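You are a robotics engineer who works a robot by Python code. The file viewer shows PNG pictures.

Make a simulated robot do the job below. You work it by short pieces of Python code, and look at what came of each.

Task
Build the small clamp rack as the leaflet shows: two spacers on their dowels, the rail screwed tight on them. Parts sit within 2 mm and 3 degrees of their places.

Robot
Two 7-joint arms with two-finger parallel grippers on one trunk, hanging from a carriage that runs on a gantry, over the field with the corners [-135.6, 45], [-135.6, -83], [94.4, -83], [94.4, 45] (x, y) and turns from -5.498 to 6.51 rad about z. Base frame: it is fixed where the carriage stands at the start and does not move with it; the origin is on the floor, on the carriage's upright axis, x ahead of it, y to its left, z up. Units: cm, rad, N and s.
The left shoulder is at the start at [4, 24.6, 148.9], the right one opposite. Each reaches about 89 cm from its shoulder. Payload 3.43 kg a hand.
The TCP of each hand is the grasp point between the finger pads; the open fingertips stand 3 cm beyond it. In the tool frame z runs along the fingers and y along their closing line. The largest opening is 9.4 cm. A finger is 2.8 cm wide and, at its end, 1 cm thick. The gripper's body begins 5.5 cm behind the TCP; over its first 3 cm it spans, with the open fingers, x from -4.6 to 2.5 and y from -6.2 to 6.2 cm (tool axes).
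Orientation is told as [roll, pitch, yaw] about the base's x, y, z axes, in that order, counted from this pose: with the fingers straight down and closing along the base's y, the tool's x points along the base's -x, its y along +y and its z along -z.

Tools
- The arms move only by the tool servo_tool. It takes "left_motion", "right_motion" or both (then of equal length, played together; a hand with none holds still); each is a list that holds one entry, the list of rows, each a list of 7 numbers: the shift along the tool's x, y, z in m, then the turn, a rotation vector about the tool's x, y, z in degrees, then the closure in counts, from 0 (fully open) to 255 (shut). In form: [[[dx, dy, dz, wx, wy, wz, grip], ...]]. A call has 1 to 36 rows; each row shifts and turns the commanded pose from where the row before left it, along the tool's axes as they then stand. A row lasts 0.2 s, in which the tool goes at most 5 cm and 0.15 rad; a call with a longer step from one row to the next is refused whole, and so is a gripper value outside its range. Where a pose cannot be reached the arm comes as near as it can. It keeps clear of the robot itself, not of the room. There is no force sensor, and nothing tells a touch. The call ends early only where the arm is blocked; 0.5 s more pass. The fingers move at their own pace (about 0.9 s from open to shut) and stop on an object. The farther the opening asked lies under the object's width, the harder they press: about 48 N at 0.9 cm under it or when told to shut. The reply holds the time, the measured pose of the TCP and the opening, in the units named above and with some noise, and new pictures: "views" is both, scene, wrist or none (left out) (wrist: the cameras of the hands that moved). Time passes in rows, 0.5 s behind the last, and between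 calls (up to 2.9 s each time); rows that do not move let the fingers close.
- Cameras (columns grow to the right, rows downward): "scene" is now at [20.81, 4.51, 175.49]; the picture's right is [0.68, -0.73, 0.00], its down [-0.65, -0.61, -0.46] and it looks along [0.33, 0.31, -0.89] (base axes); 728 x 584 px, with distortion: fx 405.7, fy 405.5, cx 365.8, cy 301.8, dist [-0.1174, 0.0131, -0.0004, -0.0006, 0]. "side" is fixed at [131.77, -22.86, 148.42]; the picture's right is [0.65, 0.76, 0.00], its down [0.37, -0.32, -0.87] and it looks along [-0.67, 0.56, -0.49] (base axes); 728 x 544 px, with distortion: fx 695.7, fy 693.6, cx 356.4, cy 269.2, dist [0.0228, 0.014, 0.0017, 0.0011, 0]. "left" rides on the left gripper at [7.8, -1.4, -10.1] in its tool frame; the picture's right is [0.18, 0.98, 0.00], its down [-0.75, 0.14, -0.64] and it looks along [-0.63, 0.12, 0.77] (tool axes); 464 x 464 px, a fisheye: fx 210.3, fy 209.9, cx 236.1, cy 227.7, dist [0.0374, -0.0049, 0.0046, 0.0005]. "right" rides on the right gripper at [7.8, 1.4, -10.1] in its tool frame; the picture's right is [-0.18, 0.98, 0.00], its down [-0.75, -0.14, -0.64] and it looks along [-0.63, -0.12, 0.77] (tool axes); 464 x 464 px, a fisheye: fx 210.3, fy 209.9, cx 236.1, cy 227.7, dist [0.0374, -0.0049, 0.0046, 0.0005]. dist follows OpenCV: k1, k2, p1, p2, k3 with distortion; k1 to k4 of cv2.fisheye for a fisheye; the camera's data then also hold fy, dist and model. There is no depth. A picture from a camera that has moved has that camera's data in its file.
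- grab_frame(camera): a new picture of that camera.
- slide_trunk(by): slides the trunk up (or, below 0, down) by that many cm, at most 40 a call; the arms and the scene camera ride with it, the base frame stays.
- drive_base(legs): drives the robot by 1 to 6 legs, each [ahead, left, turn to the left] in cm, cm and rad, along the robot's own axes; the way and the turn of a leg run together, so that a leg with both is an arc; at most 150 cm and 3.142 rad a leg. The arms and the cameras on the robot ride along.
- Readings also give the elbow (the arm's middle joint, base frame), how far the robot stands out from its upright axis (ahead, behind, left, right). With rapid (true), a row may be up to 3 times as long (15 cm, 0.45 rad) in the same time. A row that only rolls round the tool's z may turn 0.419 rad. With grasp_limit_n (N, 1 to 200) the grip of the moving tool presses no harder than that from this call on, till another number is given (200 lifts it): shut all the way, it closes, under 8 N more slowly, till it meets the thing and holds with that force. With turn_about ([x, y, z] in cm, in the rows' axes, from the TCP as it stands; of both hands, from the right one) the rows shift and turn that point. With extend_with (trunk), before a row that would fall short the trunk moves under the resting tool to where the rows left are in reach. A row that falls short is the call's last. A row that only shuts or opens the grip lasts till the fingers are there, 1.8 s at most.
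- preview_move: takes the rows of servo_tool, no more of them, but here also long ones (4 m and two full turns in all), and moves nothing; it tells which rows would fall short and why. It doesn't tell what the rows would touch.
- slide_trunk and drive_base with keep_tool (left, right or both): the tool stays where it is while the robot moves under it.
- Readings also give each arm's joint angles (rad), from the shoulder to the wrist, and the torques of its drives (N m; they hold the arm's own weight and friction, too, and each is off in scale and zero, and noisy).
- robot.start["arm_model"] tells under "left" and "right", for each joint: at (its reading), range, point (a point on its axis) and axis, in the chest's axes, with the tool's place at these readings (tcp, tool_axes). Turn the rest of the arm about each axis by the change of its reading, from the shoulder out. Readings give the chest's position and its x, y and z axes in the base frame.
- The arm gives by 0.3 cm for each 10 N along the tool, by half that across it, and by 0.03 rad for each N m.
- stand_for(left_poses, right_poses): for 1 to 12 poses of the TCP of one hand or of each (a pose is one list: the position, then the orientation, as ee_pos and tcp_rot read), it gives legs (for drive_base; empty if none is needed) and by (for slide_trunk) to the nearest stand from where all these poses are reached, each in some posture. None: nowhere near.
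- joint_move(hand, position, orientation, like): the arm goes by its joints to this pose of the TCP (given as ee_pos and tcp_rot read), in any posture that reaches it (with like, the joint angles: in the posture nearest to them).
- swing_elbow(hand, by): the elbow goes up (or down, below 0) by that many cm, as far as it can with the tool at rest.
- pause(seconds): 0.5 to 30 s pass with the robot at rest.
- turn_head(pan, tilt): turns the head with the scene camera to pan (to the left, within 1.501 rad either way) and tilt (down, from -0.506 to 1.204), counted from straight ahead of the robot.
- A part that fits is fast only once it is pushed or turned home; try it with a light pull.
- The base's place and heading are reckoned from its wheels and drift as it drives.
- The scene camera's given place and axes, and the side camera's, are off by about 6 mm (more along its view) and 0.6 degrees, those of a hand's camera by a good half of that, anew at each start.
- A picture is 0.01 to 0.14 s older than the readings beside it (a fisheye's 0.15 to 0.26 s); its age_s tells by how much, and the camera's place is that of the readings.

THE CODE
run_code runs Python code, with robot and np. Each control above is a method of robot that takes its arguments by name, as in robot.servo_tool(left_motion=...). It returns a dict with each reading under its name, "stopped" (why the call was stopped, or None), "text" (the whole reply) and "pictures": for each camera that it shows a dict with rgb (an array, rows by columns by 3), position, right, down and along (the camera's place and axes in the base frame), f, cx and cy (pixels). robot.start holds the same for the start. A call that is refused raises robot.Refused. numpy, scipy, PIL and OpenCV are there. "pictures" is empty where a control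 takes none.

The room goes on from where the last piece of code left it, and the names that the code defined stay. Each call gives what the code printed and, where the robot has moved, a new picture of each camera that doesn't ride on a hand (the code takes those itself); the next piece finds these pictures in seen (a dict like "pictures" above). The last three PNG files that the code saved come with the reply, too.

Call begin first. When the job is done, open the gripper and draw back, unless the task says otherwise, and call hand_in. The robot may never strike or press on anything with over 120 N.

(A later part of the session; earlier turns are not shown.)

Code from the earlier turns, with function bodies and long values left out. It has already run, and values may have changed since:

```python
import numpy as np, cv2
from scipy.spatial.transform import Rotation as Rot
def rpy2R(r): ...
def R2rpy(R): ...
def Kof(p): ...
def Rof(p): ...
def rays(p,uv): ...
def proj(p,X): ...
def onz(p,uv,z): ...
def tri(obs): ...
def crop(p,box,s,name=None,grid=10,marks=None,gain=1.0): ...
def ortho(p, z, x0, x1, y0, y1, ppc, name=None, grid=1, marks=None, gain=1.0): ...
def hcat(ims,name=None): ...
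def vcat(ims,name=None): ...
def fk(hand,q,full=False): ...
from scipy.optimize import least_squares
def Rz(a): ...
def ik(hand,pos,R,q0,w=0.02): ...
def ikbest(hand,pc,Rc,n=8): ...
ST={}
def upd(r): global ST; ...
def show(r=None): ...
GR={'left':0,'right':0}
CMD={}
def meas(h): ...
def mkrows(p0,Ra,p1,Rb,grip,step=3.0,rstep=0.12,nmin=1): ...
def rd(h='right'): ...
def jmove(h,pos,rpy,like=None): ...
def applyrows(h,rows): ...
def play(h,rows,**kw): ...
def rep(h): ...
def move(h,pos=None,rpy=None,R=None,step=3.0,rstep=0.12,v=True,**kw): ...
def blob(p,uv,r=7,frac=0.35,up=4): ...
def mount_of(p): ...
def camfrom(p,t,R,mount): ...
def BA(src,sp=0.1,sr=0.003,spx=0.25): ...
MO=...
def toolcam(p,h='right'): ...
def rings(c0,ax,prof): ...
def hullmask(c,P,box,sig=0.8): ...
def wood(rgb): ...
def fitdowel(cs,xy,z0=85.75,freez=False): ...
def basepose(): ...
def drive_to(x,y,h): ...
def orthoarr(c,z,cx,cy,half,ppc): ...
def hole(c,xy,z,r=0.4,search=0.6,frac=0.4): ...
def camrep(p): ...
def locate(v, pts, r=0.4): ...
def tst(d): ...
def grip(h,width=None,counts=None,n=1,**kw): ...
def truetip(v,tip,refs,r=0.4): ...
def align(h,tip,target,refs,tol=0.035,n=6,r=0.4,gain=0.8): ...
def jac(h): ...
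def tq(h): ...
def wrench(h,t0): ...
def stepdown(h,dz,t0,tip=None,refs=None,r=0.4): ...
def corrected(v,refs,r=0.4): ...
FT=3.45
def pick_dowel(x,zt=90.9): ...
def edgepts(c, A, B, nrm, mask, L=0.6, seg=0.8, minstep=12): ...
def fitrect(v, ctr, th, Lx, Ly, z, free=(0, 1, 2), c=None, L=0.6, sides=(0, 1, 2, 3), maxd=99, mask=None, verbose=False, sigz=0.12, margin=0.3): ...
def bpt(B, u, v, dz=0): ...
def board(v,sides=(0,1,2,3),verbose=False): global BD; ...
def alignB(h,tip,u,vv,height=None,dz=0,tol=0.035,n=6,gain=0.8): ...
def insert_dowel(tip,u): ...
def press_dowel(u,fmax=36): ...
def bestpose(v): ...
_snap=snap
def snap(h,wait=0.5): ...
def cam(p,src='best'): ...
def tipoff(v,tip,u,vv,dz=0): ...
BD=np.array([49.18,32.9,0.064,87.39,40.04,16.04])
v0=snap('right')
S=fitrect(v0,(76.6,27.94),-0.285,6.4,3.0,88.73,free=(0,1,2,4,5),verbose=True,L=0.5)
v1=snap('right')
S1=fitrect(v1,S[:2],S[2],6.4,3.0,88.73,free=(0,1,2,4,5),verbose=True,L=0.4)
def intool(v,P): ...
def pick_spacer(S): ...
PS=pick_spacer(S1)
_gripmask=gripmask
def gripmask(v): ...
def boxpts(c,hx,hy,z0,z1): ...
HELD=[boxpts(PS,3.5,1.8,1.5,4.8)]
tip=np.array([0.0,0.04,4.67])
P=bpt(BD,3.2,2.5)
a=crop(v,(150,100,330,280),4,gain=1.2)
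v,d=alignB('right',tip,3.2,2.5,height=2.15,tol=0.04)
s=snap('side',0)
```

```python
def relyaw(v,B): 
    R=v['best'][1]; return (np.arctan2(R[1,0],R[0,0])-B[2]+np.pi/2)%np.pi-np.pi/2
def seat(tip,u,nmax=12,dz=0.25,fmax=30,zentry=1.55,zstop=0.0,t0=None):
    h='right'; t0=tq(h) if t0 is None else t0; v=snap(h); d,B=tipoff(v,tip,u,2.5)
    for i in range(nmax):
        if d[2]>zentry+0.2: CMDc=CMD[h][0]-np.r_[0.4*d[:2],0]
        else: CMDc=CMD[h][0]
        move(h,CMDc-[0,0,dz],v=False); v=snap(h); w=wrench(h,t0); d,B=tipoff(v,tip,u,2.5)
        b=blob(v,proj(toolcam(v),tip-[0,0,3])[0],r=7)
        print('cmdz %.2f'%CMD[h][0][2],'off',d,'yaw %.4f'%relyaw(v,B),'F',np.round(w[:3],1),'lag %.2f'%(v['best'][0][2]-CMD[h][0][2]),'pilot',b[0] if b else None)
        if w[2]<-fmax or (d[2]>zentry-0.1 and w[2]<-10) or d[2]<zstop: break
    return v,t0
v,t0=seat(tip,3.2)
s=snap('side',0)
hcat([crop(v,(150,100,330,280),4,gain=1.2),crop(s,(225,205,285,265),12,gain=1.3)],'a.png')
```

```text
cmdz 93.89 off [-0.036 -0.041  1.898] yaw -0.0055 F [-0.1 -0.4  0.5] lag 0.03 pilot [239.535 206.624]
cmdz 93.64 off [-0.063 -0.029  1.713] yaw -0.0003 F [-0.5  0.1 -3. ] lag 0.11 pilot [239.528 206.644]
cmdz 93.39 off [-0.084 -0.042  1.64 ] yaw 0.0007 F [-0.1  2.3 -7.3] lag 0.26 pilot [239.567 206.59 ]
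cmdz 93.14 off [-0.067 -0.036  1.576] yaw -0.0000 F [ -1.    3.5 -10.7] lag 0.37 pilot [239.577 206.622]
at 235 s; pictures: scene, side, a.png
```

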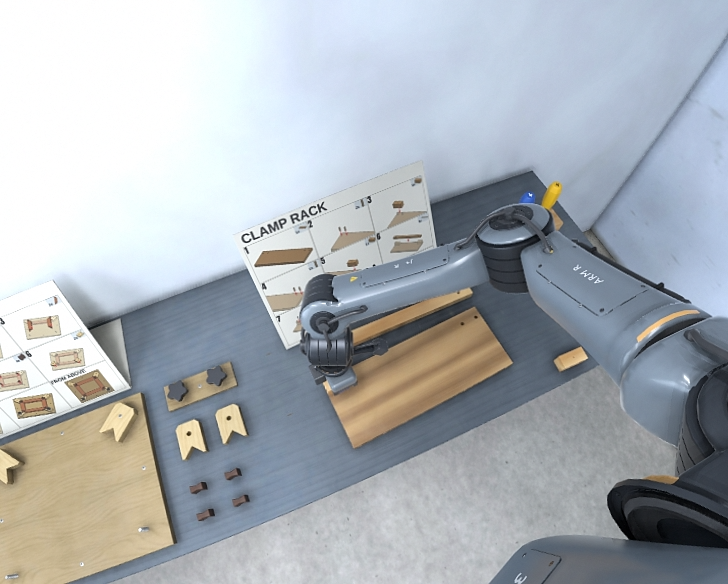

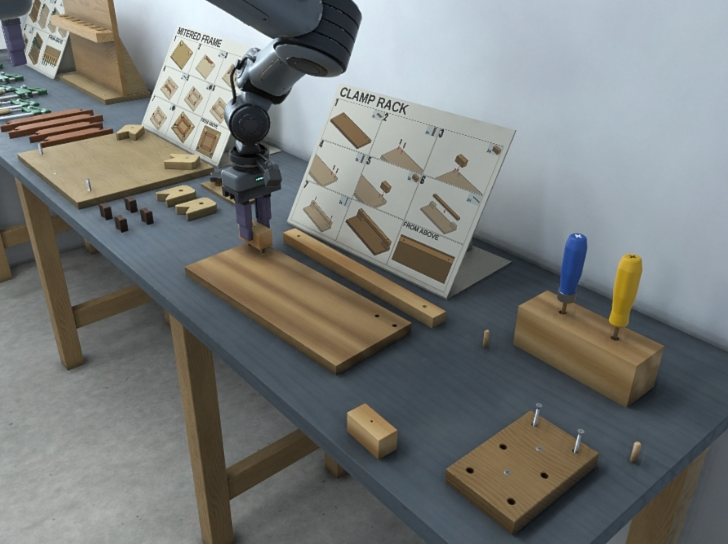

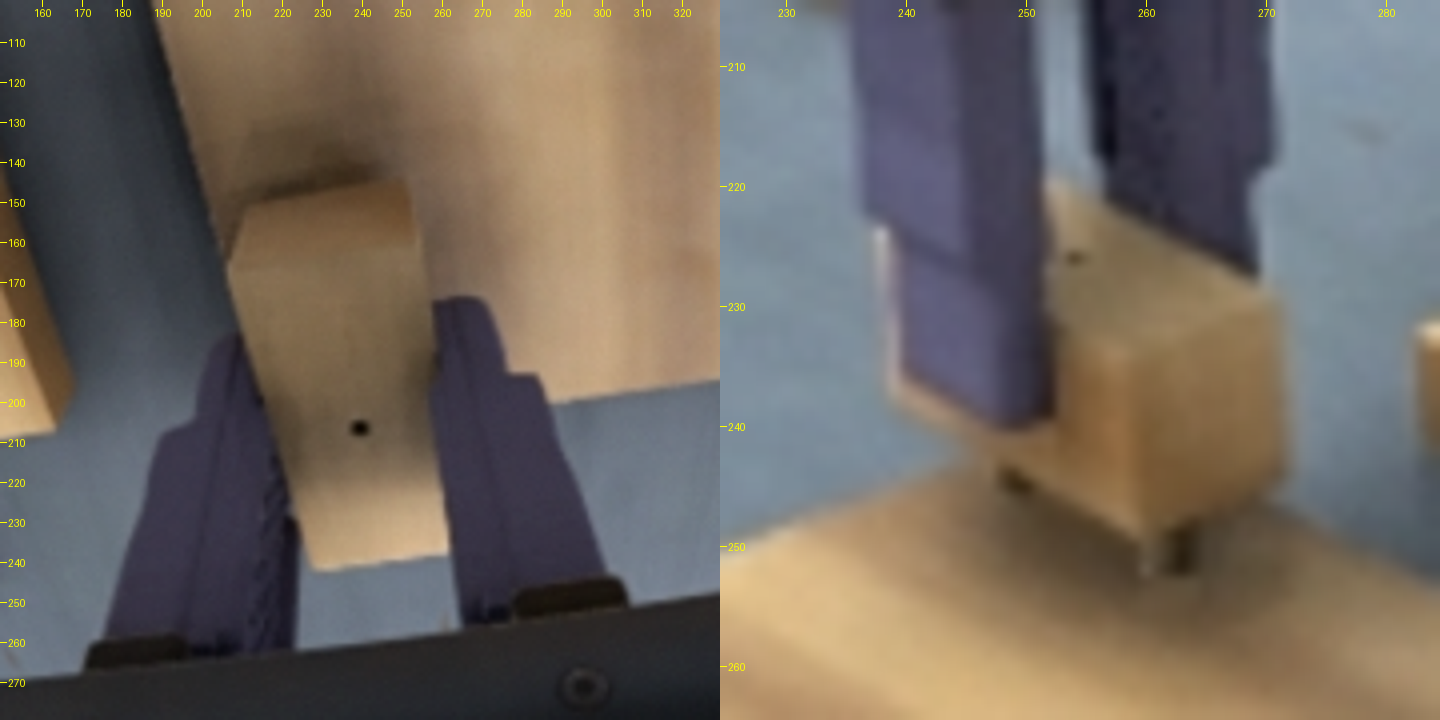

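```python
def probe(tip,u,dp,t0,h='right'):
    move(h,CMD[h][0]+np.array(dp),v=False); v=snap(h); w=wrench(h,t0); d,B=tipoff(v,tip,u,2.5)
    b=blob(v,proj(toolcam(v),tip-[0,0,3])[0],r=7)
    print('cmd',CMD[h][0],'off',d,'yaw %.4f'%relyaw(v,B),'F',np.round(w[:3],1),'lag %.2f'%(v['best'][0][2]-CMD[h][0][2]),'pilot',b[0] if b else None)
    return v,d,w
for dp in[(0.08,0.02,0),(0,0,-0.25),(0,0,-0.25),(0,0,-0.25)]:
    v,d,w=probe(tip,3.2,dp,t0)
```

```text
cmd [32.126 37.547 93.144] off [-0.065 -0.034  1.578] yaw -0.0002 F [ -0.7   3.4 -11.1] lag 0.37 pilot [239.6   206.622]
cmd [32.126 37.547 92.894] off [-0.068 -0.036  1.489] yaw -0.0002 F [ -1.5   4.3 -16. ] lag 0.65 pilot [239.575 206.618]
cmd [32.126 37.547 92.644] off [-0.062 -0.032  1.394] yaw -0.0002 F [ -1.9   5.3 -19.5] lag 0.70 pilot [239.578 206.629]
cmd [32.126 37.547 92.394] off [-0.066 -0.022  1.248] yaw 0.0003 F [ -1.7   5.4 -23.7] lag 0.82 pilot [239.59  206.585]
at 239 s; pictures: scene, side
```

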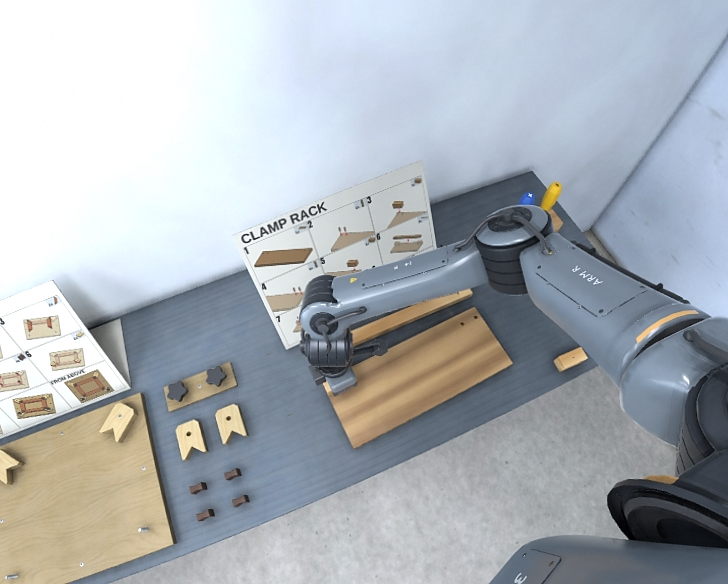

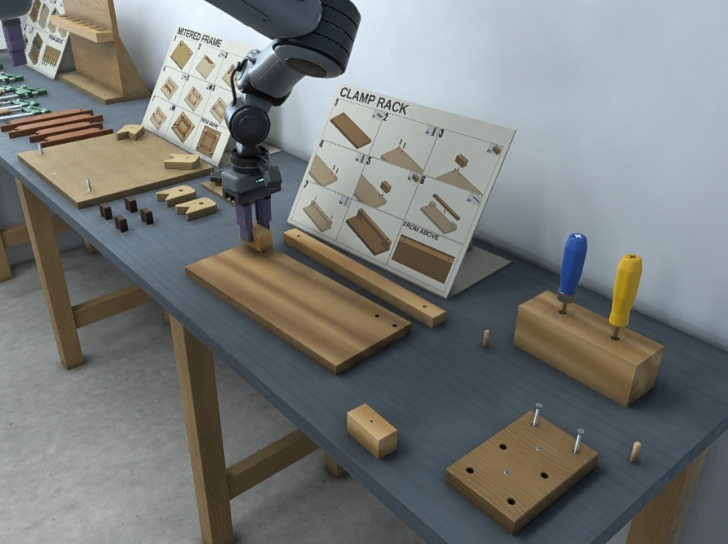

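```python
for i in range(8):
    v,d,w=probe(tip,3.2,(0,0,-0.3),t0)
    lag=v['best'][0][2]-CMD['right'][0][2]
    b=blob(v,proj(toolcam(v),tip-[0,0,3])[0],r=7)
    if lag>2.0 or w[2]<-60 or d[2]<0.03 or b[0][1]>209: break
s=snap('side',0)
hcat([crop(v,(150,100,330,280),4,gain=1.2),crop(s,(225,205,285,265),12,gain=1.3)],'a.png')
```

```text
cmd [32.126 37.547 92.094] off [-0.081 -0.042  1.193] yaw 0.0006 F [ -3.5   8.2 -28. ] lag 0.96 pilot [239.645 206.572]
cmd [32.126 37.547 91.794] off [-0.088 -0.045  1.089] yaw 0.0014 F [ -4.8   9.3 -32.7] lag 1.34 pilot [239.608 206.602]
cmd [32.126 37.547 91.494] off [-0.068 -0.042  1.003] yaw 0.0009 F [ -5.5  11.1 -37.8] lag 1.41 pilot [239.724 206.664]
cmd [32.126 37.547 91.194] off [-0.098 -0.045  0.873] yaw 0.0031 F [ -4.5  11.4 -41. ] lag 1.71 pilot [239.665 207.197]
cmd [32.126 37.547 90.894] off [-0.141 -0.048  0.446] yaw 0.0035 F [ -4.7  11.  -39.9] lag 1.52 pilot [239.669 210.247]
at 244 s; pictures: scene, side, a.png
```

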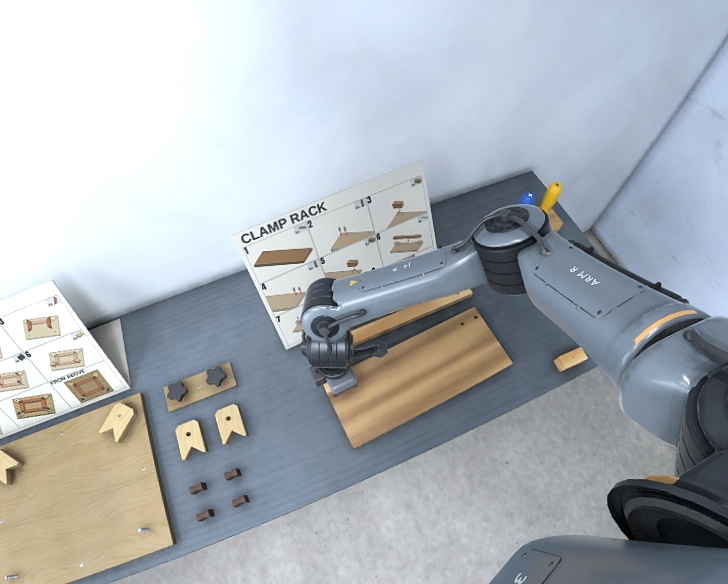

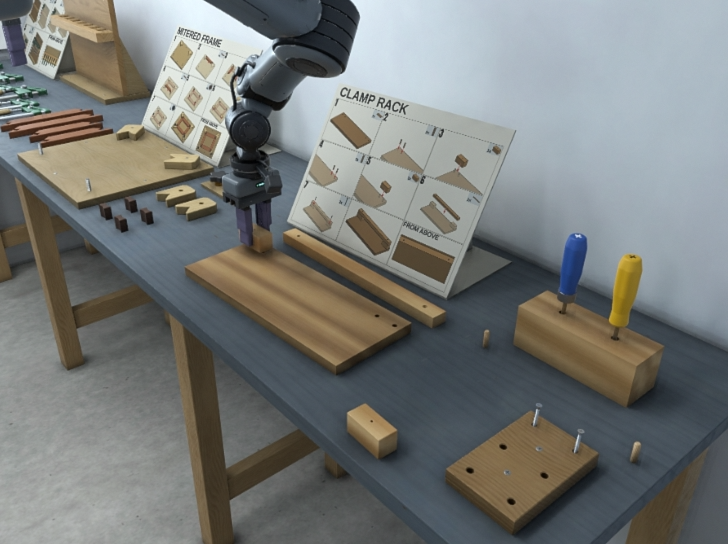

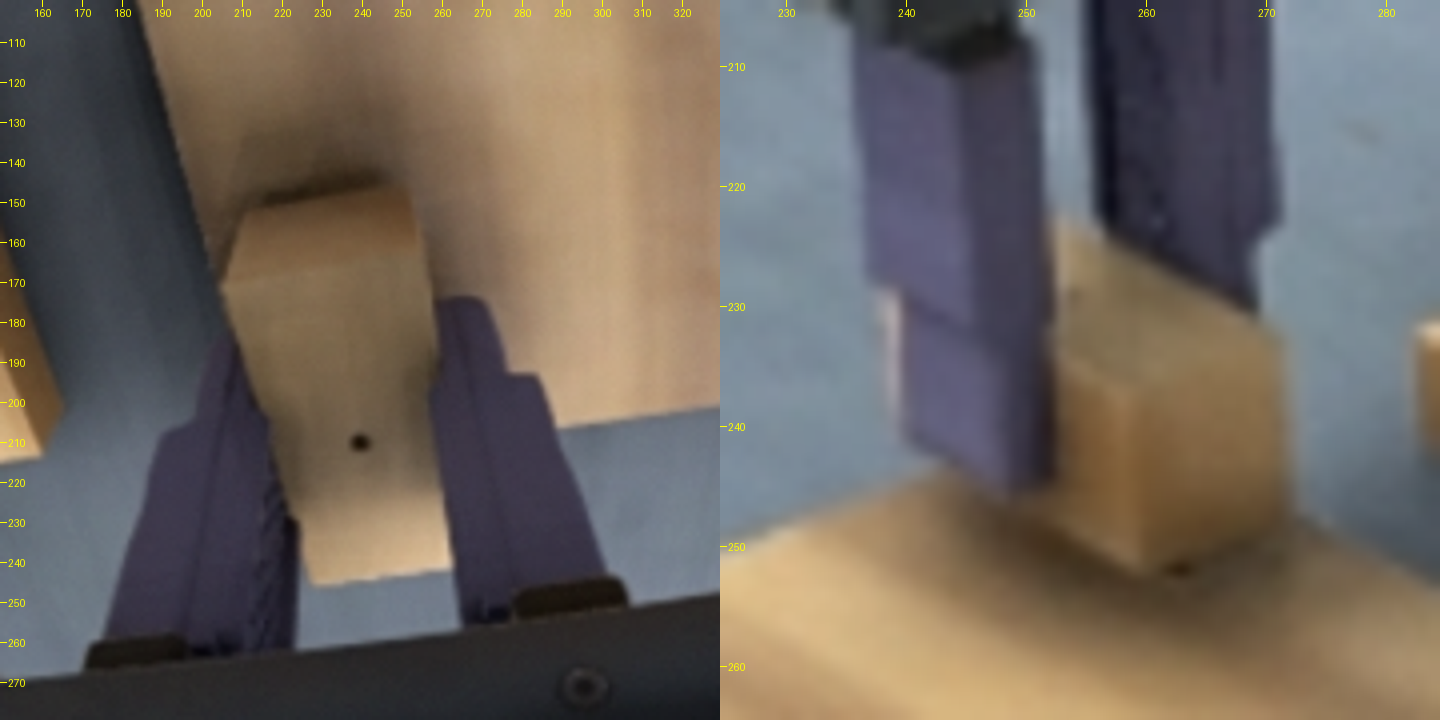

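```python
def relax(h):
    v=snap(h); move(h,[CMD[h][0][0],CMD[h][0][1],v['best'][0][2]],v=False,step=0.7)
def spacer_state(v,u):
    B=board(v); P=bpt(B,u,2.52,3.3)
    S=fitrect(v,P[:2],B[2],6.38,3.01,P[2],free=(0,1,2,3),L=0.6,sigz=1.0,verbose=True)
    return S,B
def press_spacer(u,maxlag=2.4,zc=95.2):
    h='right'; ftip=np.array([0,0.02,FT])
    grip(h,counts=255); alignB(h,ftip,u,2.5,tol=0.1,n=3); t0=tq(h)
    move(h,[CMD[h][0][0],CMD[h][0][1],zc],v=False); hist=[]
    for i in range(16):
        move(h,CMD[h][0]-[0,0,0.3],v=False); v=snap(h); w=wrench(h,t0); d,B=tipoff(v,ftip,u,2.5,3.0); lag=v['best'][0][2]-CMD[h][0][2]
        print('cmdz %.2f'%CMD[h][0][2],'gap',d,'F',np.round(w[:3],1),'lag %.2f'%lag,'z %.2f'%v['best'][0][2]); hist.append(d[2])
        if lag>maxlag or w[2]<-75 or (lag>1.2 and len(hist)>3 and hist[-4]-hist[-1]<0.03 and d[2]<0.2): break
    return t0
relax('right'); grip('right',5.0); HELD=[]
move('right',[CMD['right'][0][0],CMD['right'][0][1],96.0],step=1.5)
t0=press_spacer(3.2)
s=snap('side',0); v=snap('right',0)
hcat([crop(v,(150,100,330,280),4,gain=1.2),crop(s,(225,205,285,265),12,gain=1.3)],'a.png')
```

```text
right grip 119 -> 4.99
r cmd [32.126 37.547 96.   ] err [-0.046  0.013  0.04 ] [-0.002  0.005 -0.003] q [0.998, 0.553, -1.581, 1.524, -1.21, -0.459, 1.171] w 4.99 cz 148.89
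right grip 255 -> 0.02
  off [-0.128  0.065  5.278] th 0.0591
  off [-0.019  0.026  5.269] th 0.0591
cmdz 94.90 gap [-0.017  0.014  1.197] F [ 2.2 -1.4  0.5] lag 0.15 z 95.05
cmdz 94.60 gap [0.002 0.043 0.956] F [ 0.6 -1.1 -1.6] lag 0.17 z 94.77
cmdz 94.30 gap [0.023 0.047 0.961] F [  0.4  -0.5 -10. ] lag 0.51 z 94.81
cmdz 94.00 gap [0.02  0.04  0.965] F [ -2.    2.9 -20.3] lag 0.80 z 94.80
cmdz 93.70 gap [0.028 0.041 0.972] F [ -3.5   5.5 -28.6] lag 1.01 z 94.71
cmdz 93.40 gap [0.03  0.041 0.976] F [ -4.6   7.4 -36. ] lag 1.30 z 94.70
cmdz 93.10 gap [0.02  0.033 0.93 ] F [ -5.3  10.5 -42.3] lag 1.62 z 94.72
cmdz 92.80 gap [0.024 0.037 0.844] F [ -6.3  10.  -46.3] lag 1.72 z 94.52
cmdz 92.50 gap [0.024 0.033 0.705] F [ -7.4  11.2 -51.2] lag 1.95 z 94.45
STOPPED stopped in row 1 (right hand): the arm was blocked; the commanded pose is now the measured one
Traceback (most recent call last):
  File "code43", line 19, in <module>
    t0=press_spacer(3.2)
  File "code43", line 13, in press_spacer
    move(h,CMD[h][0]-[0,0,0.3],v=False); v=snap(h); w=wrench(h,t0); d,B=tipoff(v,ftip,u,2.5,3.0); lag=v['best'][0][2]-CMD[h][0][2]
    ~~~~^^^^^^^^^^^^^^^^^^^^^^^^^^^^^^^
  File "code12", line 26, in move
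    r=play(h,mkrows(p0,Ra,p1,Rb,GR[h],step,rstep),**kw)
  File "code12", line 17, in play
    print('STOPPED',r['stopped']); CMD[h]=meas(h); raise RuntimeError('stopped: '+str(r['stopped']))
                                                   ^^^^^^^^^^^^^^^^^^^^^^^^^^^^^^^^^^^^^^^^^^^^^^^^^
RuntimeError: stopped: stopped in row 1 (right hand): the arm was blocked; the commanded pose is now the measured one
at 260 s; pictures: scene, side
```

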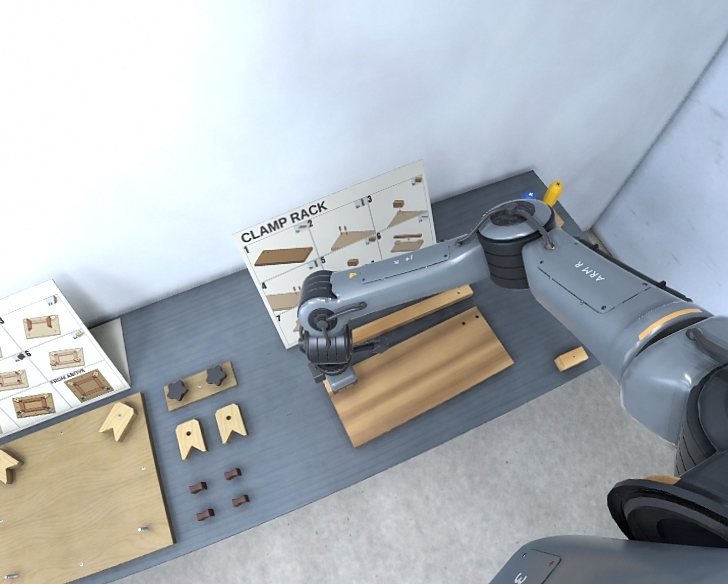

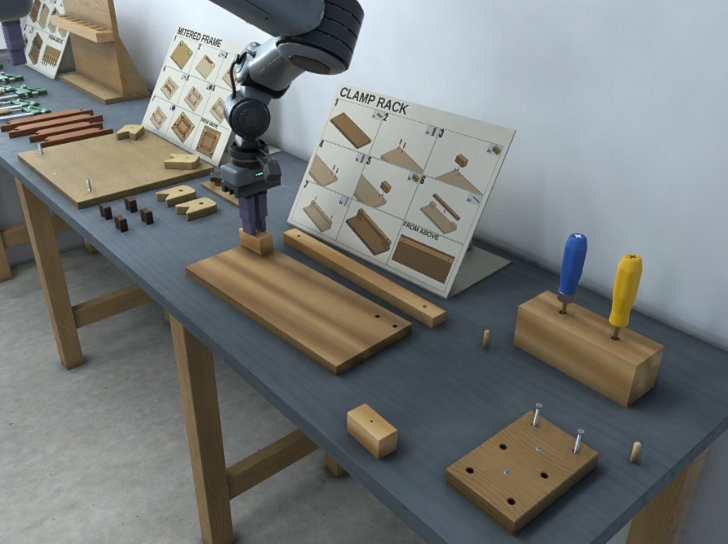

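```python
show()
p=meas('right')[0]
move('right',[p[0],p[1],97.0],step=1.0)
jmove('right',[32,37.5,97.0],[0,0,np.pi+0.06]); grip('right',7.0); v=snap('right')
S,B=spacer_state(v,3.2); print(S,B,'centre off',S[:2]-bpt(B,3.22,2.52)[:2],'top over board',S[3]-B[3])
move('right',[32,29,96.0],[0.5,0,np.pi/2+0.3]); v2=snap('right')
s=snap('side',0)
hcat([crop(v2,(150,100,330,280),4,gain=1.2),crop(s,(225,205,285,265),12,gain=1.3)],'a.png')
```

```text
stopped stopped in row 1 (right hand): the arm was blocked; the commanded pose is now the measured one
clock 260.1
left_ee_pos [-17.47, 13.87, 119.78]
left_tcp_rot [0.0, 0.0, 1.917]
left_grip_width 9.41
left_joint angles [-0.667, 2.059, 0.347, 2.168, -1.051, 0.11, 2.442]
right_ee_pos [31.91, 37.49, 94.43]
right_tcp_rot [0.011, 0.003, -3.08]
right_grip_width 1.36
right_joint angles [0.974, 0.529, -1.58, 1.471, -1.189, -0.464, 1.14]
right_joint torques [13.01, 1.21, 7.15, 3.67, -0.22, 0.32, 0.28]
robot x, y, heading [31.35, -7.24, 1.914]
chest position [31.47, -7.56, 148.78]
r cmd [31.91 37.49 97.  ] err [-0.05 -0.08 -0.09] [ 0.003  0.002 -0.001] q [1.0, 0.552, -1.557, 1.538, -1.25, -0.463, 1.19] w 0.01 cz 148.77
right grip 65 -> 7.02
   n [3, 7, 3, 7] mad 0.004
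[31.954 37.477  0.061 90.745  6.38   3.01 ] [49.166 32.965  0.058 87.281 40.04  16.04 ] centre off [-0.122 -0.007] top over board 3.4637810197007894
r cmd [32. 29. 96.] err [-0.05  0.13  0.04] [ 0.001 -0.003  0.   ] q [0.529, 0.833, -1.199, 1.803, -0.86, -0.321, 2.136] w 7.02 cz 148.77
at 267 s; pictures: scene, side, a.png
```

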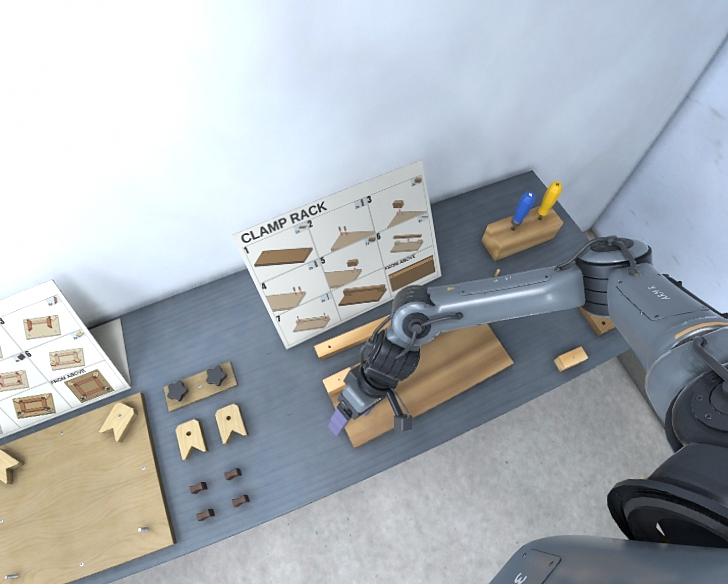

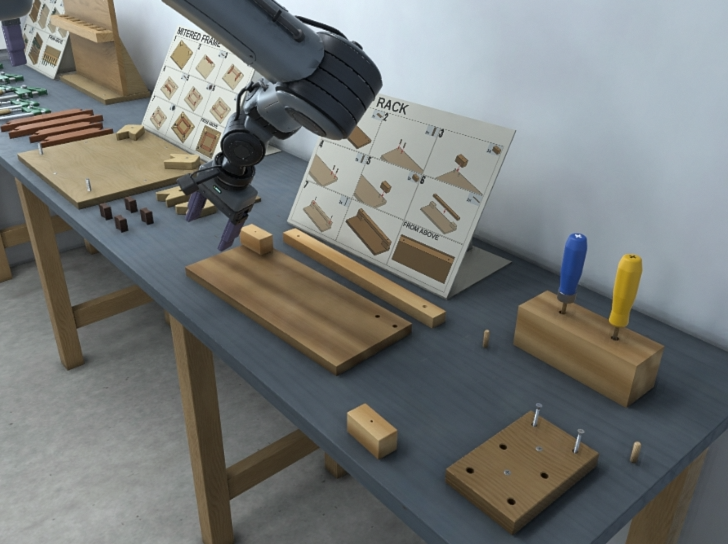

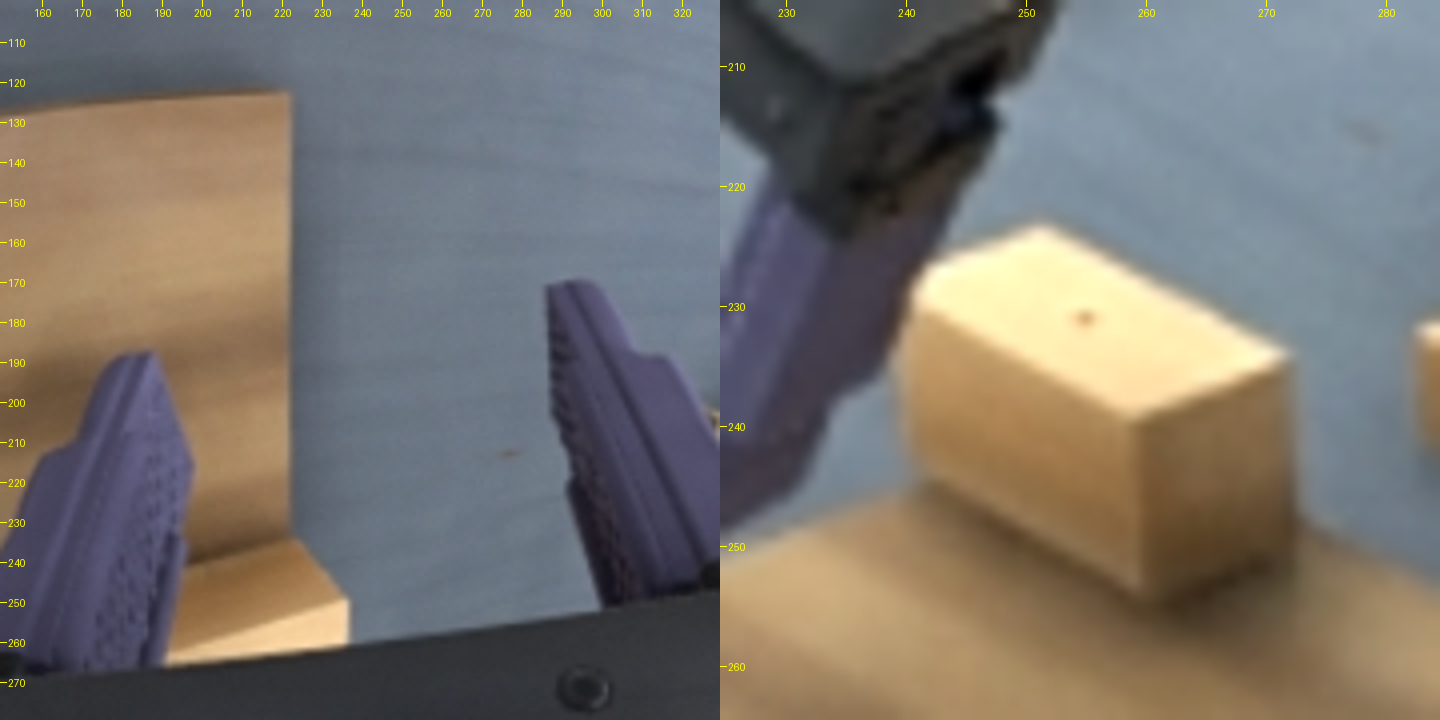

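```python
move('right',[32,33,99.0],[0,0,np.pi/2+0.9],v=False)
move('right',[32.05,37.5,98.0],[0,0,np.pi+0.06],v=False); grip('right',counts=255)
move('right',[32.05,37.5,96.0],v=False)
ftip=np.array([0,0.02,FT]); h='right'
alignB(h,ftip,3.2,2.5,tol=0.1,n=3); t0=tq(h)
def pr(dp,u=3.2):
    move(h,CMD[h][0]+np.array(dp),v=False); v=snap(h); w=wrench(h,t0); d,B=tipoff(v,ftip,u,2.5,3.0); e=v['best'][0]-CMD[h][0]
    print('cmd',CMD[h][0],'gap',d,'F',np.round(w[:3],1),'err',np.round(e,2)); return d,e,w
c0=CMD[h][0].copy()
pr([0,0,94.2-c0[2]]); pr([0,0,-0.6]); pr([0.08,-0.12,-0.5]); pr([0.05,-0.08,-0.4])
```

```text
right grip 255 -> 0.0
  off [0.033 0.025 5.219] th 0.0560
cmd [32.05 37.5  94.2 ] gap [0.021 0.007 0.614] F [-1.7  1.8 -8.1] err [0.05 0.07 0.22]
cmd [32.05 37.5  93.6 ] gap [0.023 0.011 0.62 ] F [ -4.3   4.9 -23.6] err [0.02 0.12 0.85]
cmd [32.13 37.38 93.1 ] gap [0.019 0.017 0.606] F [ -5.6   4.5 -35.1] err [-0.06  0.23  1.34]
cmd [32.18 37.3  92.7 ] gap [0.017 0.02  0.602] F [ -6.6   7.2 -45.9] err [-0.1   0.32  1.74]
at 277 s; pictures: scene, side
```

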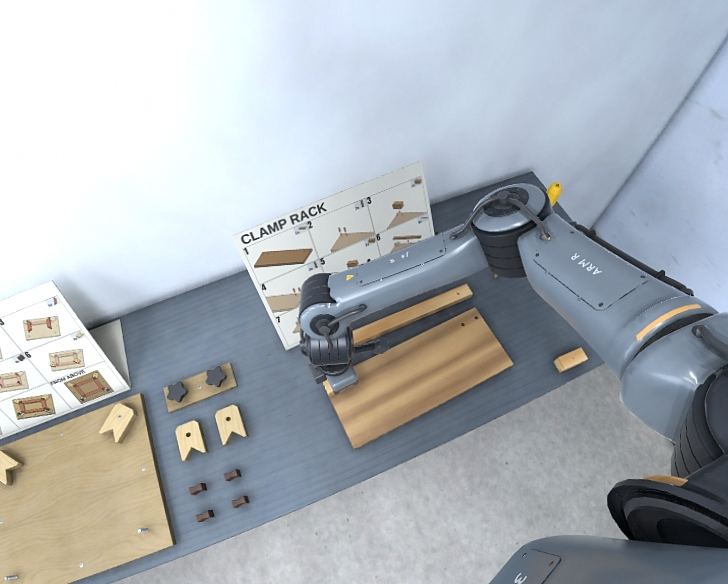

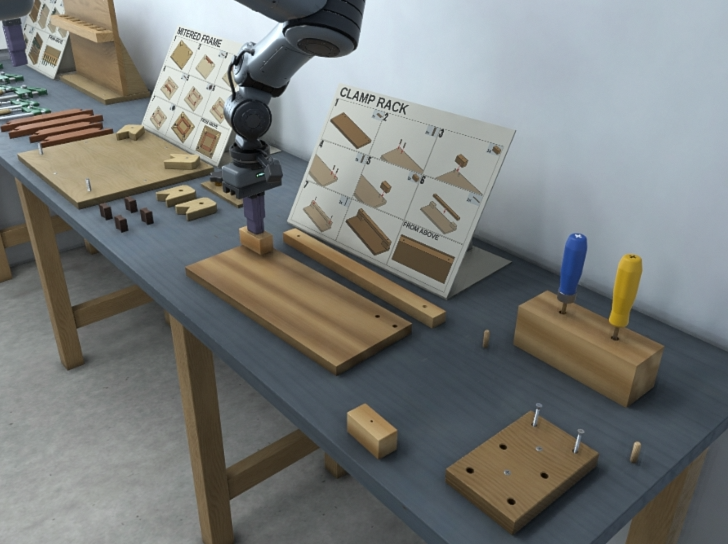

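```python
for dp in[(0.25,-0.3,0),(0.4,0,0.1),(-1.2,0,-0.1),(1.0,0,0),(-0.45,0.3,0)]:
    pr(dp)
```

```text
cmd [32.43 37.   92.7 ] gap [-0.008  0.034  0.557] F [ -2.3   1.6 -41.9] err [-0.34  0.5   1.73]
cmd [32.83 37.   92.8 ] gap [-0.006  0.035  0.59 ] F [  5.2   0.5 -37.4] err [-0.73  0.56  1.62]
cmd [31.63 37.   92.7 ] gap [-0.026  0.017  0.573] F [-13.8   2.3 -44.3] err [0.36 0.5  1.64]
cmd [32.63 37.   92.7 ] gap [-0.036  0.03   0.531] F [  0.7   0.  -40.3] err [-0.54  0.5   1.69]
cmd [32.18 37.3  92.7 ] gap [-0.015  0.024  0.576] F [ -5.2   6.4 -44. ] err [-0.12  0.19  1.68]
at 282 s; pictures: scene, side
```

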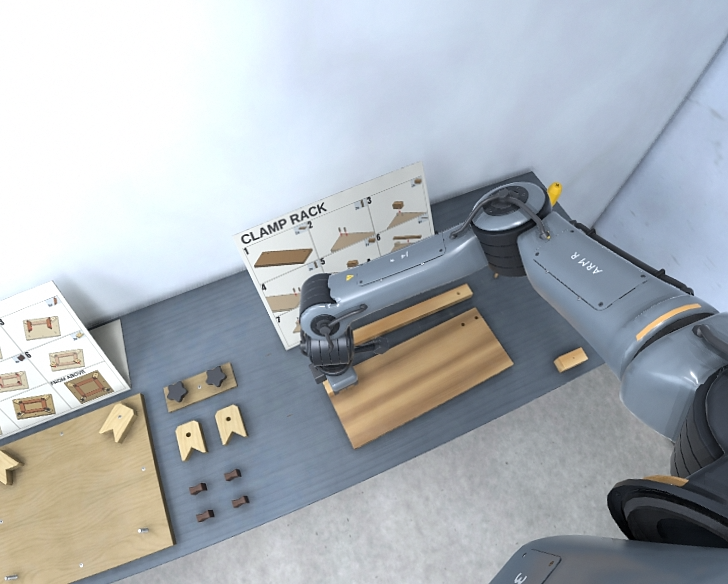

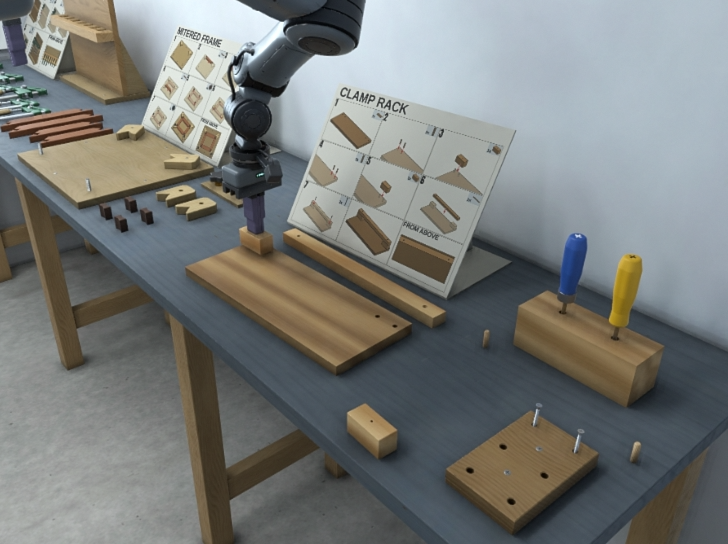

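```python
qnow=np.array(ST['right_joint angles']); Jn=jac('right')
move(h,[32.05,37.5,94.5],step=0.7,v=False); move(h,[32.05,37.5,98],v=False)
Fs=np.array([(-6.6,7.2,-45.9),(-2.3,1.6,-41.9),(5.2,.5,-37.4),(-13.8,2.3,-44.3),(0.7,0,-40.3),(-4.3,4.9,-23.6)])
Es=np.array([(-0.1,0.32,1.74),(-0.34,0.5,1.73),(-0.73,.56,1.62),(0.36,0.5,1.64),(-0.54,0.5,1.69),(0.02,0.12,0.85)])
def comp(J,k):
    Jt=J[:3]+np.cross(J[3:].T,[0,0,-0.0345]).T
    return J[:3]@np.diag(1/k)@Jt.T*100
def kk(x): return np.exp(np.array([x[0],x[0],x[1],x[1],x[2],x[2],x[2]]))
s=least_squares(lambda x:np.r_[(-Fs@comp(Jn,kk(x)).T-Es).ravel(),0.02*(x[0]-x[1])],np.log([800,600,100])); KJ=kk(s.x); print(KJ,np.round(s.fun,2))
print('now',1/comp(Jn,KJ)[2,2])
def Jq(h,q):
    t,R,P,A=fk(h,q,True); return np.vstack([np.cross(A,t-P).T/100,A.T])
for dz in(-54,-60):
  for a in(35,25,15,8):
    row=[]
    for l in(-10,-20,-30,-40):
        q,e,m=ik('right',np.array([a,l,dz]),rpy2R([0,0,1.28]),qnow)
        C=comp(Jq('right',q),KJ); row.append('%4.0f/%4.0f m%.2f'%(1/C[2,2],1/np.linalg.norm(C[:,2]),m if e<0.1 else -1))
    print(dz,a,' | '.join(row))
```

```text
[844.345 844.345 819.041 819.041 136.008 136.008 136.008] [-0.29  0.08 -0.85 -0.43  0.34 -0.69 -0.77  0.29 -0.48  0.09  0.33 -0.86 -0.53  0.46 -0.58 -0.12 -0.03 -0.45  0.  ]
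now 36.78101295348482
-54 35   47/  28 m0.37 |   49/  28 m0.40 |   49/  28 m0.44 |   47/  27 m0.50
-54 25   66/  39 m0.34 |   71/  39 m0.39 |   74/  39 m0.49 |   69/  37 m0.57
-54 15   86/  53 m0.28 |   89/  52 m0.34 |  100/  59 m0.32 |  109/  63 m0.41
-54 8   92/  58 m0.20 |   81/  50 m0.26 |  108/  69 m0.26 |  139/ 113 m0.35
-60 35   45/  26 m0.41 |   48/  26 m0.46 |   50/  26 m0.53 |   48/  26 m0.58
-60 25   59/  32 m0.39 |   67/  34 m0.50 |   72/  36 m0.62 |   69/  34 m0.72
-60 15   60/  34 m0.61 |   82/  43 m0.53 |  102/  54 m0.52 |  112/  58 m0.60
-60 8   63/  35 m0.55 |   84/  47 m0.46 |  120/  71 m0.46 |  147/ 109 m0.55
at 284 s; pictures: scene, side
```

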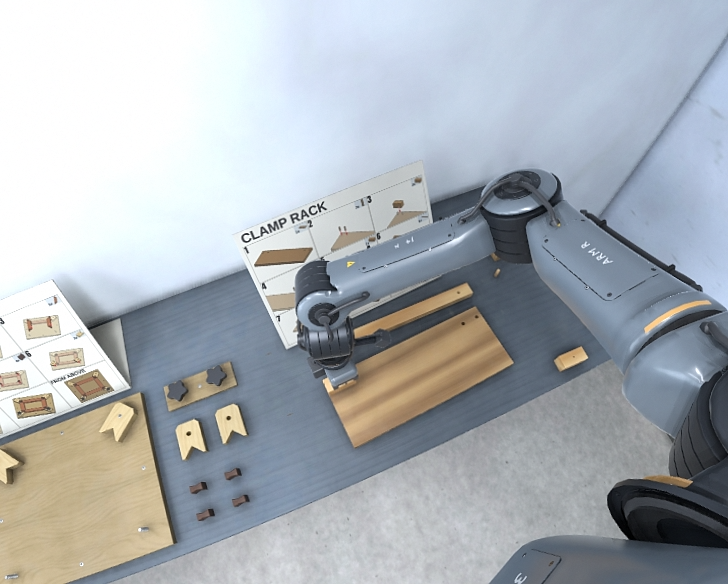

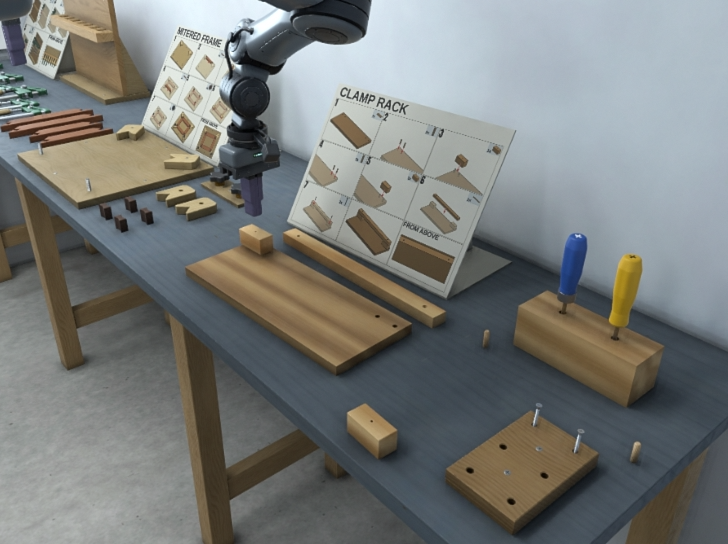

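```python
def kk(x): return np.exp(np.array([x[0],x[0],x[1],x[1],x[2],x[2],x[2]]))
def model(x): return comp(Jn,kk(x))+np.diag([x[3],x[3],x[4]])
s=least_squares(lambda x:np.r_[(-Fs@model(x).T-Es).ravel(),0.02*(x[0]-x[1]),0.002*(x[2]-5)],np.r_[np.log([2000,2000,200]),0.01,0.02]); print(kk(s.x),s.x[3:],np.round(s.fun,2)); print(model(s.x))
print(np.linalg.lstsq(-Fs,Es,rcond=None)[0].T)
print(Jn)
```

```text
[1390.353 1390.353 2266.527 2266.527  108.472  108.472  108.472] [-0.034  0.028] [ 0.01  0.   -0.    0.    0.01 -0.03 -0.02 -0.03  0.   -0.02 -0.04  0.01  0.03  0.07  0.01 -0.01 -0.01  0.01 -0.01 -0.  ]
[[ 0.061 -0.004 -0.012]
 [-0.004  0.04   0.014]
 [-0.012  0.015  0.042]]
[[ 0.062 -0.005 -0.012]
 [-0.003  0.039  0.014]
 [-0.013  0.015  0.042]]
[[-0.185  0.537 -0.343 -0.208 -0.241 -0.059  0.   ]
 [ 0.513  0.275  0.206 -0.336  0.079 -0.181 -0.   ]
 [ 0.383 -0.042  0.258  0.11  -0.     0.     0.   ]
 [ 0.941  0.165  0.215 -0.32   0.287 -0.951  0.   ]
 [ 0.338 -0.455  0.883  0.468  0.876  0.311 -0.001]
 [ 0.001 -0.875 -0.418  0.824 -0.387 -0.    -1.   ]]
at 284 s; pictures: none, as the robot has not moved
```

```python
def press_at(u,gap0,lag=1.75,vv=2.5,h='right'):
    global t0
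    B=BD; P=bpt(B,u+0.02,vv+0.02); zc=87.36+3.0+FT+gap0
    move(h,[P[0],P[1],zc+0.5],v=False,step=1.5); v=snap(h); d,B=tipoff(v,ftip,u,vv,3.0); t0=tq(h)
    move(h,CMD[h][0]-np.r_[d[:2],0]+[0.1,-0.15,-0.5-0.8],v=False,step=0.7)
    for i in range(5):
        v=snap(h); e=v['best'][0]-CMD[h][0]
        if e[2]>lag-0.12: break
        move(h,CMD[h][0]-[0,0,min(lag-e[2],0.7)],v=False,step=0.5)
    w=wrench(h,t0); d,B=tipoff(v,ftip,u,vv,3.0); print('u',u,'gap',d,'F',np.round(w[:3],1),'err',np.round(e,2))
    move(h,[CMD[h][0][0],CMD[h][0][1],v['best'][0][2]+0.6],v=False,step=0.8)
    return d[2]
g=0.58
for u in(0.4,6.0,0.4,6.0): press_at(u,g)
g=press_at(3.2,g)
```

```text
u 0.4 gap [ 0.075 -0.024  0.544] F [ -9.3  12.5 -46.5] err [0.02 0.07 1.74]
u 6.0 gap [ 0.061 -0.071  0.573] F [ -6.3   9.9 -44.7] err [0.06 0.07 1.74]
u 0.4 gap [ 0.084 -0.088  0.544] F [ -6.8  11.9 -45.6] err [-0.08 -0.06  1.75]
u 6.0 gap [ 0.018 -0.074  0.519] F [ -3.6   8.6 -45.9] err [-0.13  0.18  1.74]
u 3.2 gap [ 0.068 -0.147  0.537] F [ -6.7   8.3 -42.7] err [ 0.01 -0.03  1.75]
at 314 s; pictures: scene, side
```

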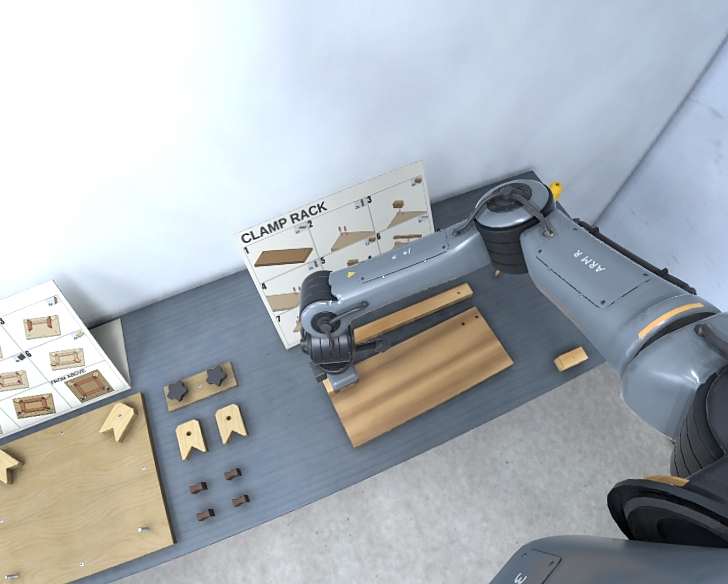

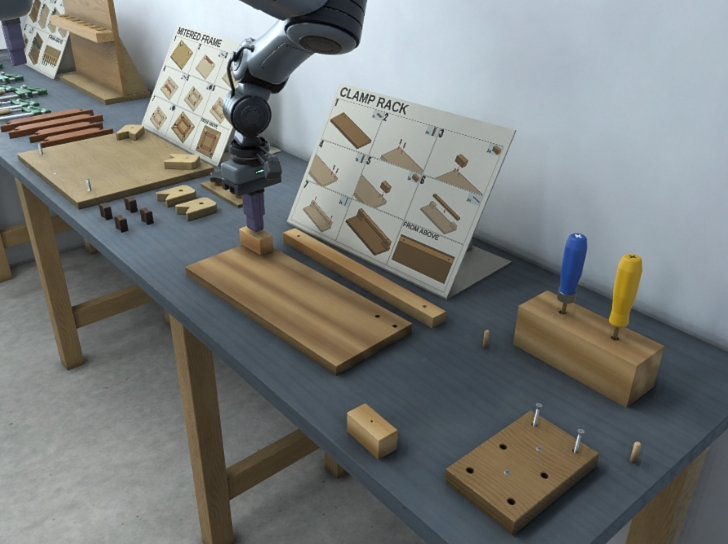

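```python
def shove(u,gap0,lagmax,vv=2.5,h='right',dzs=3.0):
    # press to 1.7 cm of lag, then one slow row to lagmax (bounds the force at about lagmax/0.042 N)
    P=bpt(BD,u+0.02,vv+0.02); zc=87.36+dzs+FT+gap0
    move(h,[P[0],P[1],zc+0.5],v=False,step=1.5); v=snap(h); d,B=tipoff(v,ftip,u,vv,dzs); t0=tq(h)
    move(h,CMD[h][0]-np.r_[d[:2],0]+[0.15,-0.2,-0.5-0.8],v=False,step=0.7)
    for i in range(5):
        v=snap(h); e=v['best'][0]-CMD[h][0]
        if e[2]>1.55: break
        move(h,CMD[h][0]-[0,0,min(1.7-e[2],0.7)],v=False,step=0.5)
    d0,B=tipoff(v,ftip,u,vv,dzs); print('before: gap',d0,'F',np.round(wrench(h,t0)[:3],1),'err',np.round(e,2))
    Rk=CMD[h][1].copy(); ex=lagmax-e[2]; dd=np.array([0.2,-0.25,-1.0])*ex
    rows=mkrows(CMD[h][0],Rk,CMD[h][0]+dd,Rk,GR[h],step=5)
    r=upd(robot.servo_tool(right_motion=[rows],views='none')); applyrows(h,rows)
    print('stopped:',r['stopped'],'pos',r['right_ee_pos'],'F',np.round(wrench(h,t0)[:3],1),'w',r['right_grip_width'])
    if r['stopped']: CMD[h]=meas(h)
    v=snap(h); d,B=tipoff(v,ftip,u,vv,dzs); print('after: gap',d,'z',v['best'][0][2])
    move(h,[v['best'][0][0],v['best'][0][1],v['best'][0][2]+2.0],R=Rk,v=False,step=0.8)
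    jmove(h,CMD[h][0],R2rpy(Rk))
    return d[2]
g=shove(3.2,0.54,2.8)
```

```text
before: gap [ 0.006 -0.205  0.552] F [ -5.1   9.2 -44.9] err [-0.16 -0.01  1.69]
stopped: stopped in row 1 (right hand): the arm was blocked; the commanded pose is now the measured one pos [31.83, 37.27, 94.21] F [-1.1 -0.3 -2.1] w 0.68
after: gap [-0.18  -0.328  0.401] z 94.25654534346779
at 321 s; pictures: scene, side
```

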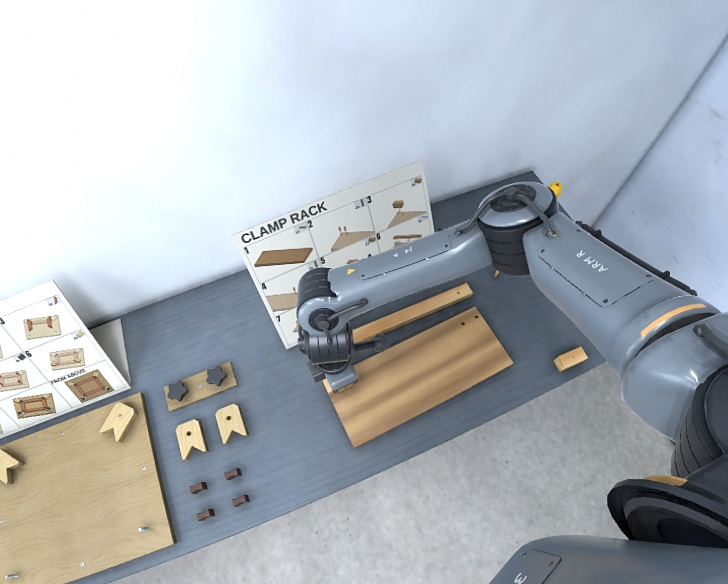

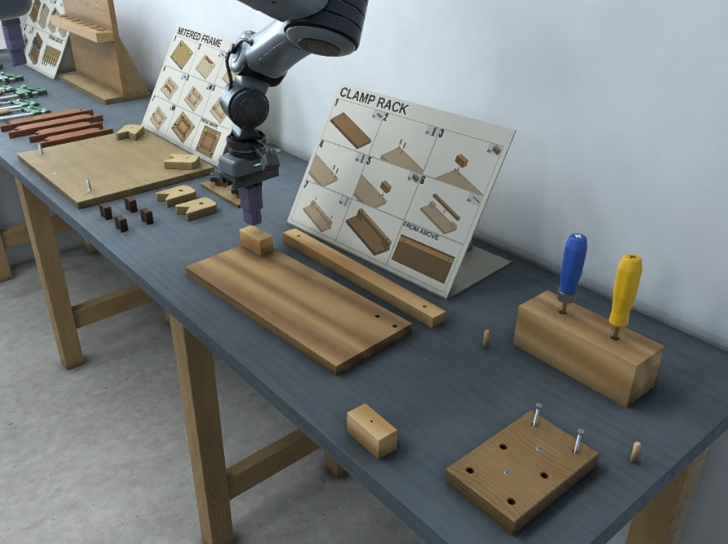

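```python
g=shove(3.2,0.38,3.25)
```

```text
before: gap [ 0.051 -0.085  0.402] F [ -6.7   9.7 -45. ] err [-0.06  0.06  1.7 ]
stopped: stopped in row 1 (right hand): the arm was blocked; the commanded pose is now the measured one pos [32.02, 37.35, 94.1] F [-0.1 -0.9  0.3] w 0.0
after: gap [-0.127 -0.271  0.372] z 94.20258355659055
at 329 s; pictures: scene, side
```

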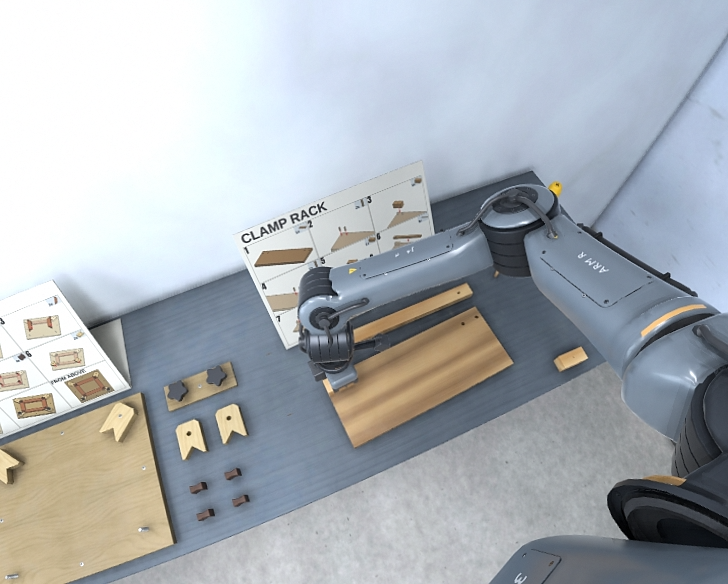

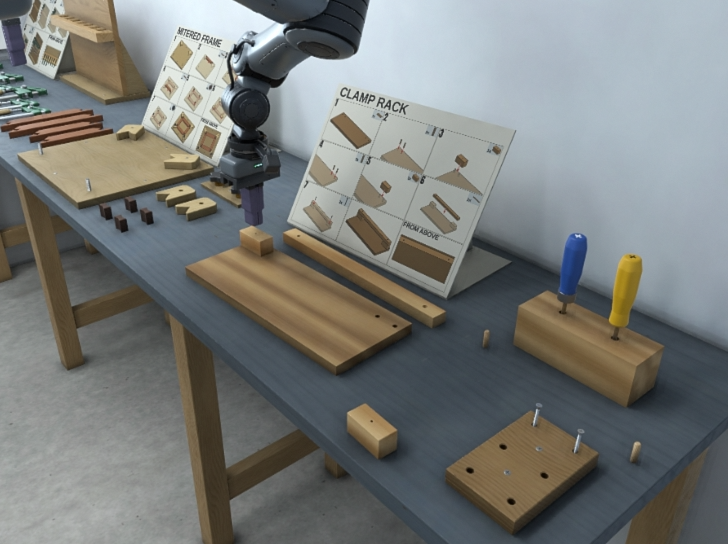

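```python
def Rx(a): return Rot.from_euler('x',a).as_matrix()
def Ry(a): return Rot.from_euler('y',a).as_matrix()
move(h,[32,35,99],v=False); grip(h,8.0)
move(h,[32,30,99],[0,0,np.pi/2+0.06],v=False)
move(h,[32.3,30,94],R=Rz(0.06)@Rx(0.75)@rpy2R([0,0,np.pi/2])); v=snap(h)
c=cam(v); B=board(v,verbose=True); print(B,c['position'])
pts=[bpt(B,u,4.02,z) for u in(0.02,6.42) for z in(0,3.0)]
uv=proj(c,pts); m=uv.mean(0)
crop(v,(m[0]-55,m[1]-45,m[0]+55,m[1]+45),10,'a.png',marks=uv,gain=1.3)
```

```text
right grip 38 -> 7.97
r cmd [32.3 30.  94. ] err [ 0.01  0.08 -0.  ] [ 0.    -0.002  0.001] q [0.944, 0.478, -2.098, 1.824, -0.466, -1.468, 2.709] w 7.97 cz 148.88
   n [0, 12, 17, 24] mad 0.006
[49.151 33.418  0.059 87.442 40.04  16.04 ] [31.803 17.173 96.073]
at 337 s; pictures: scene, side, a.png
```

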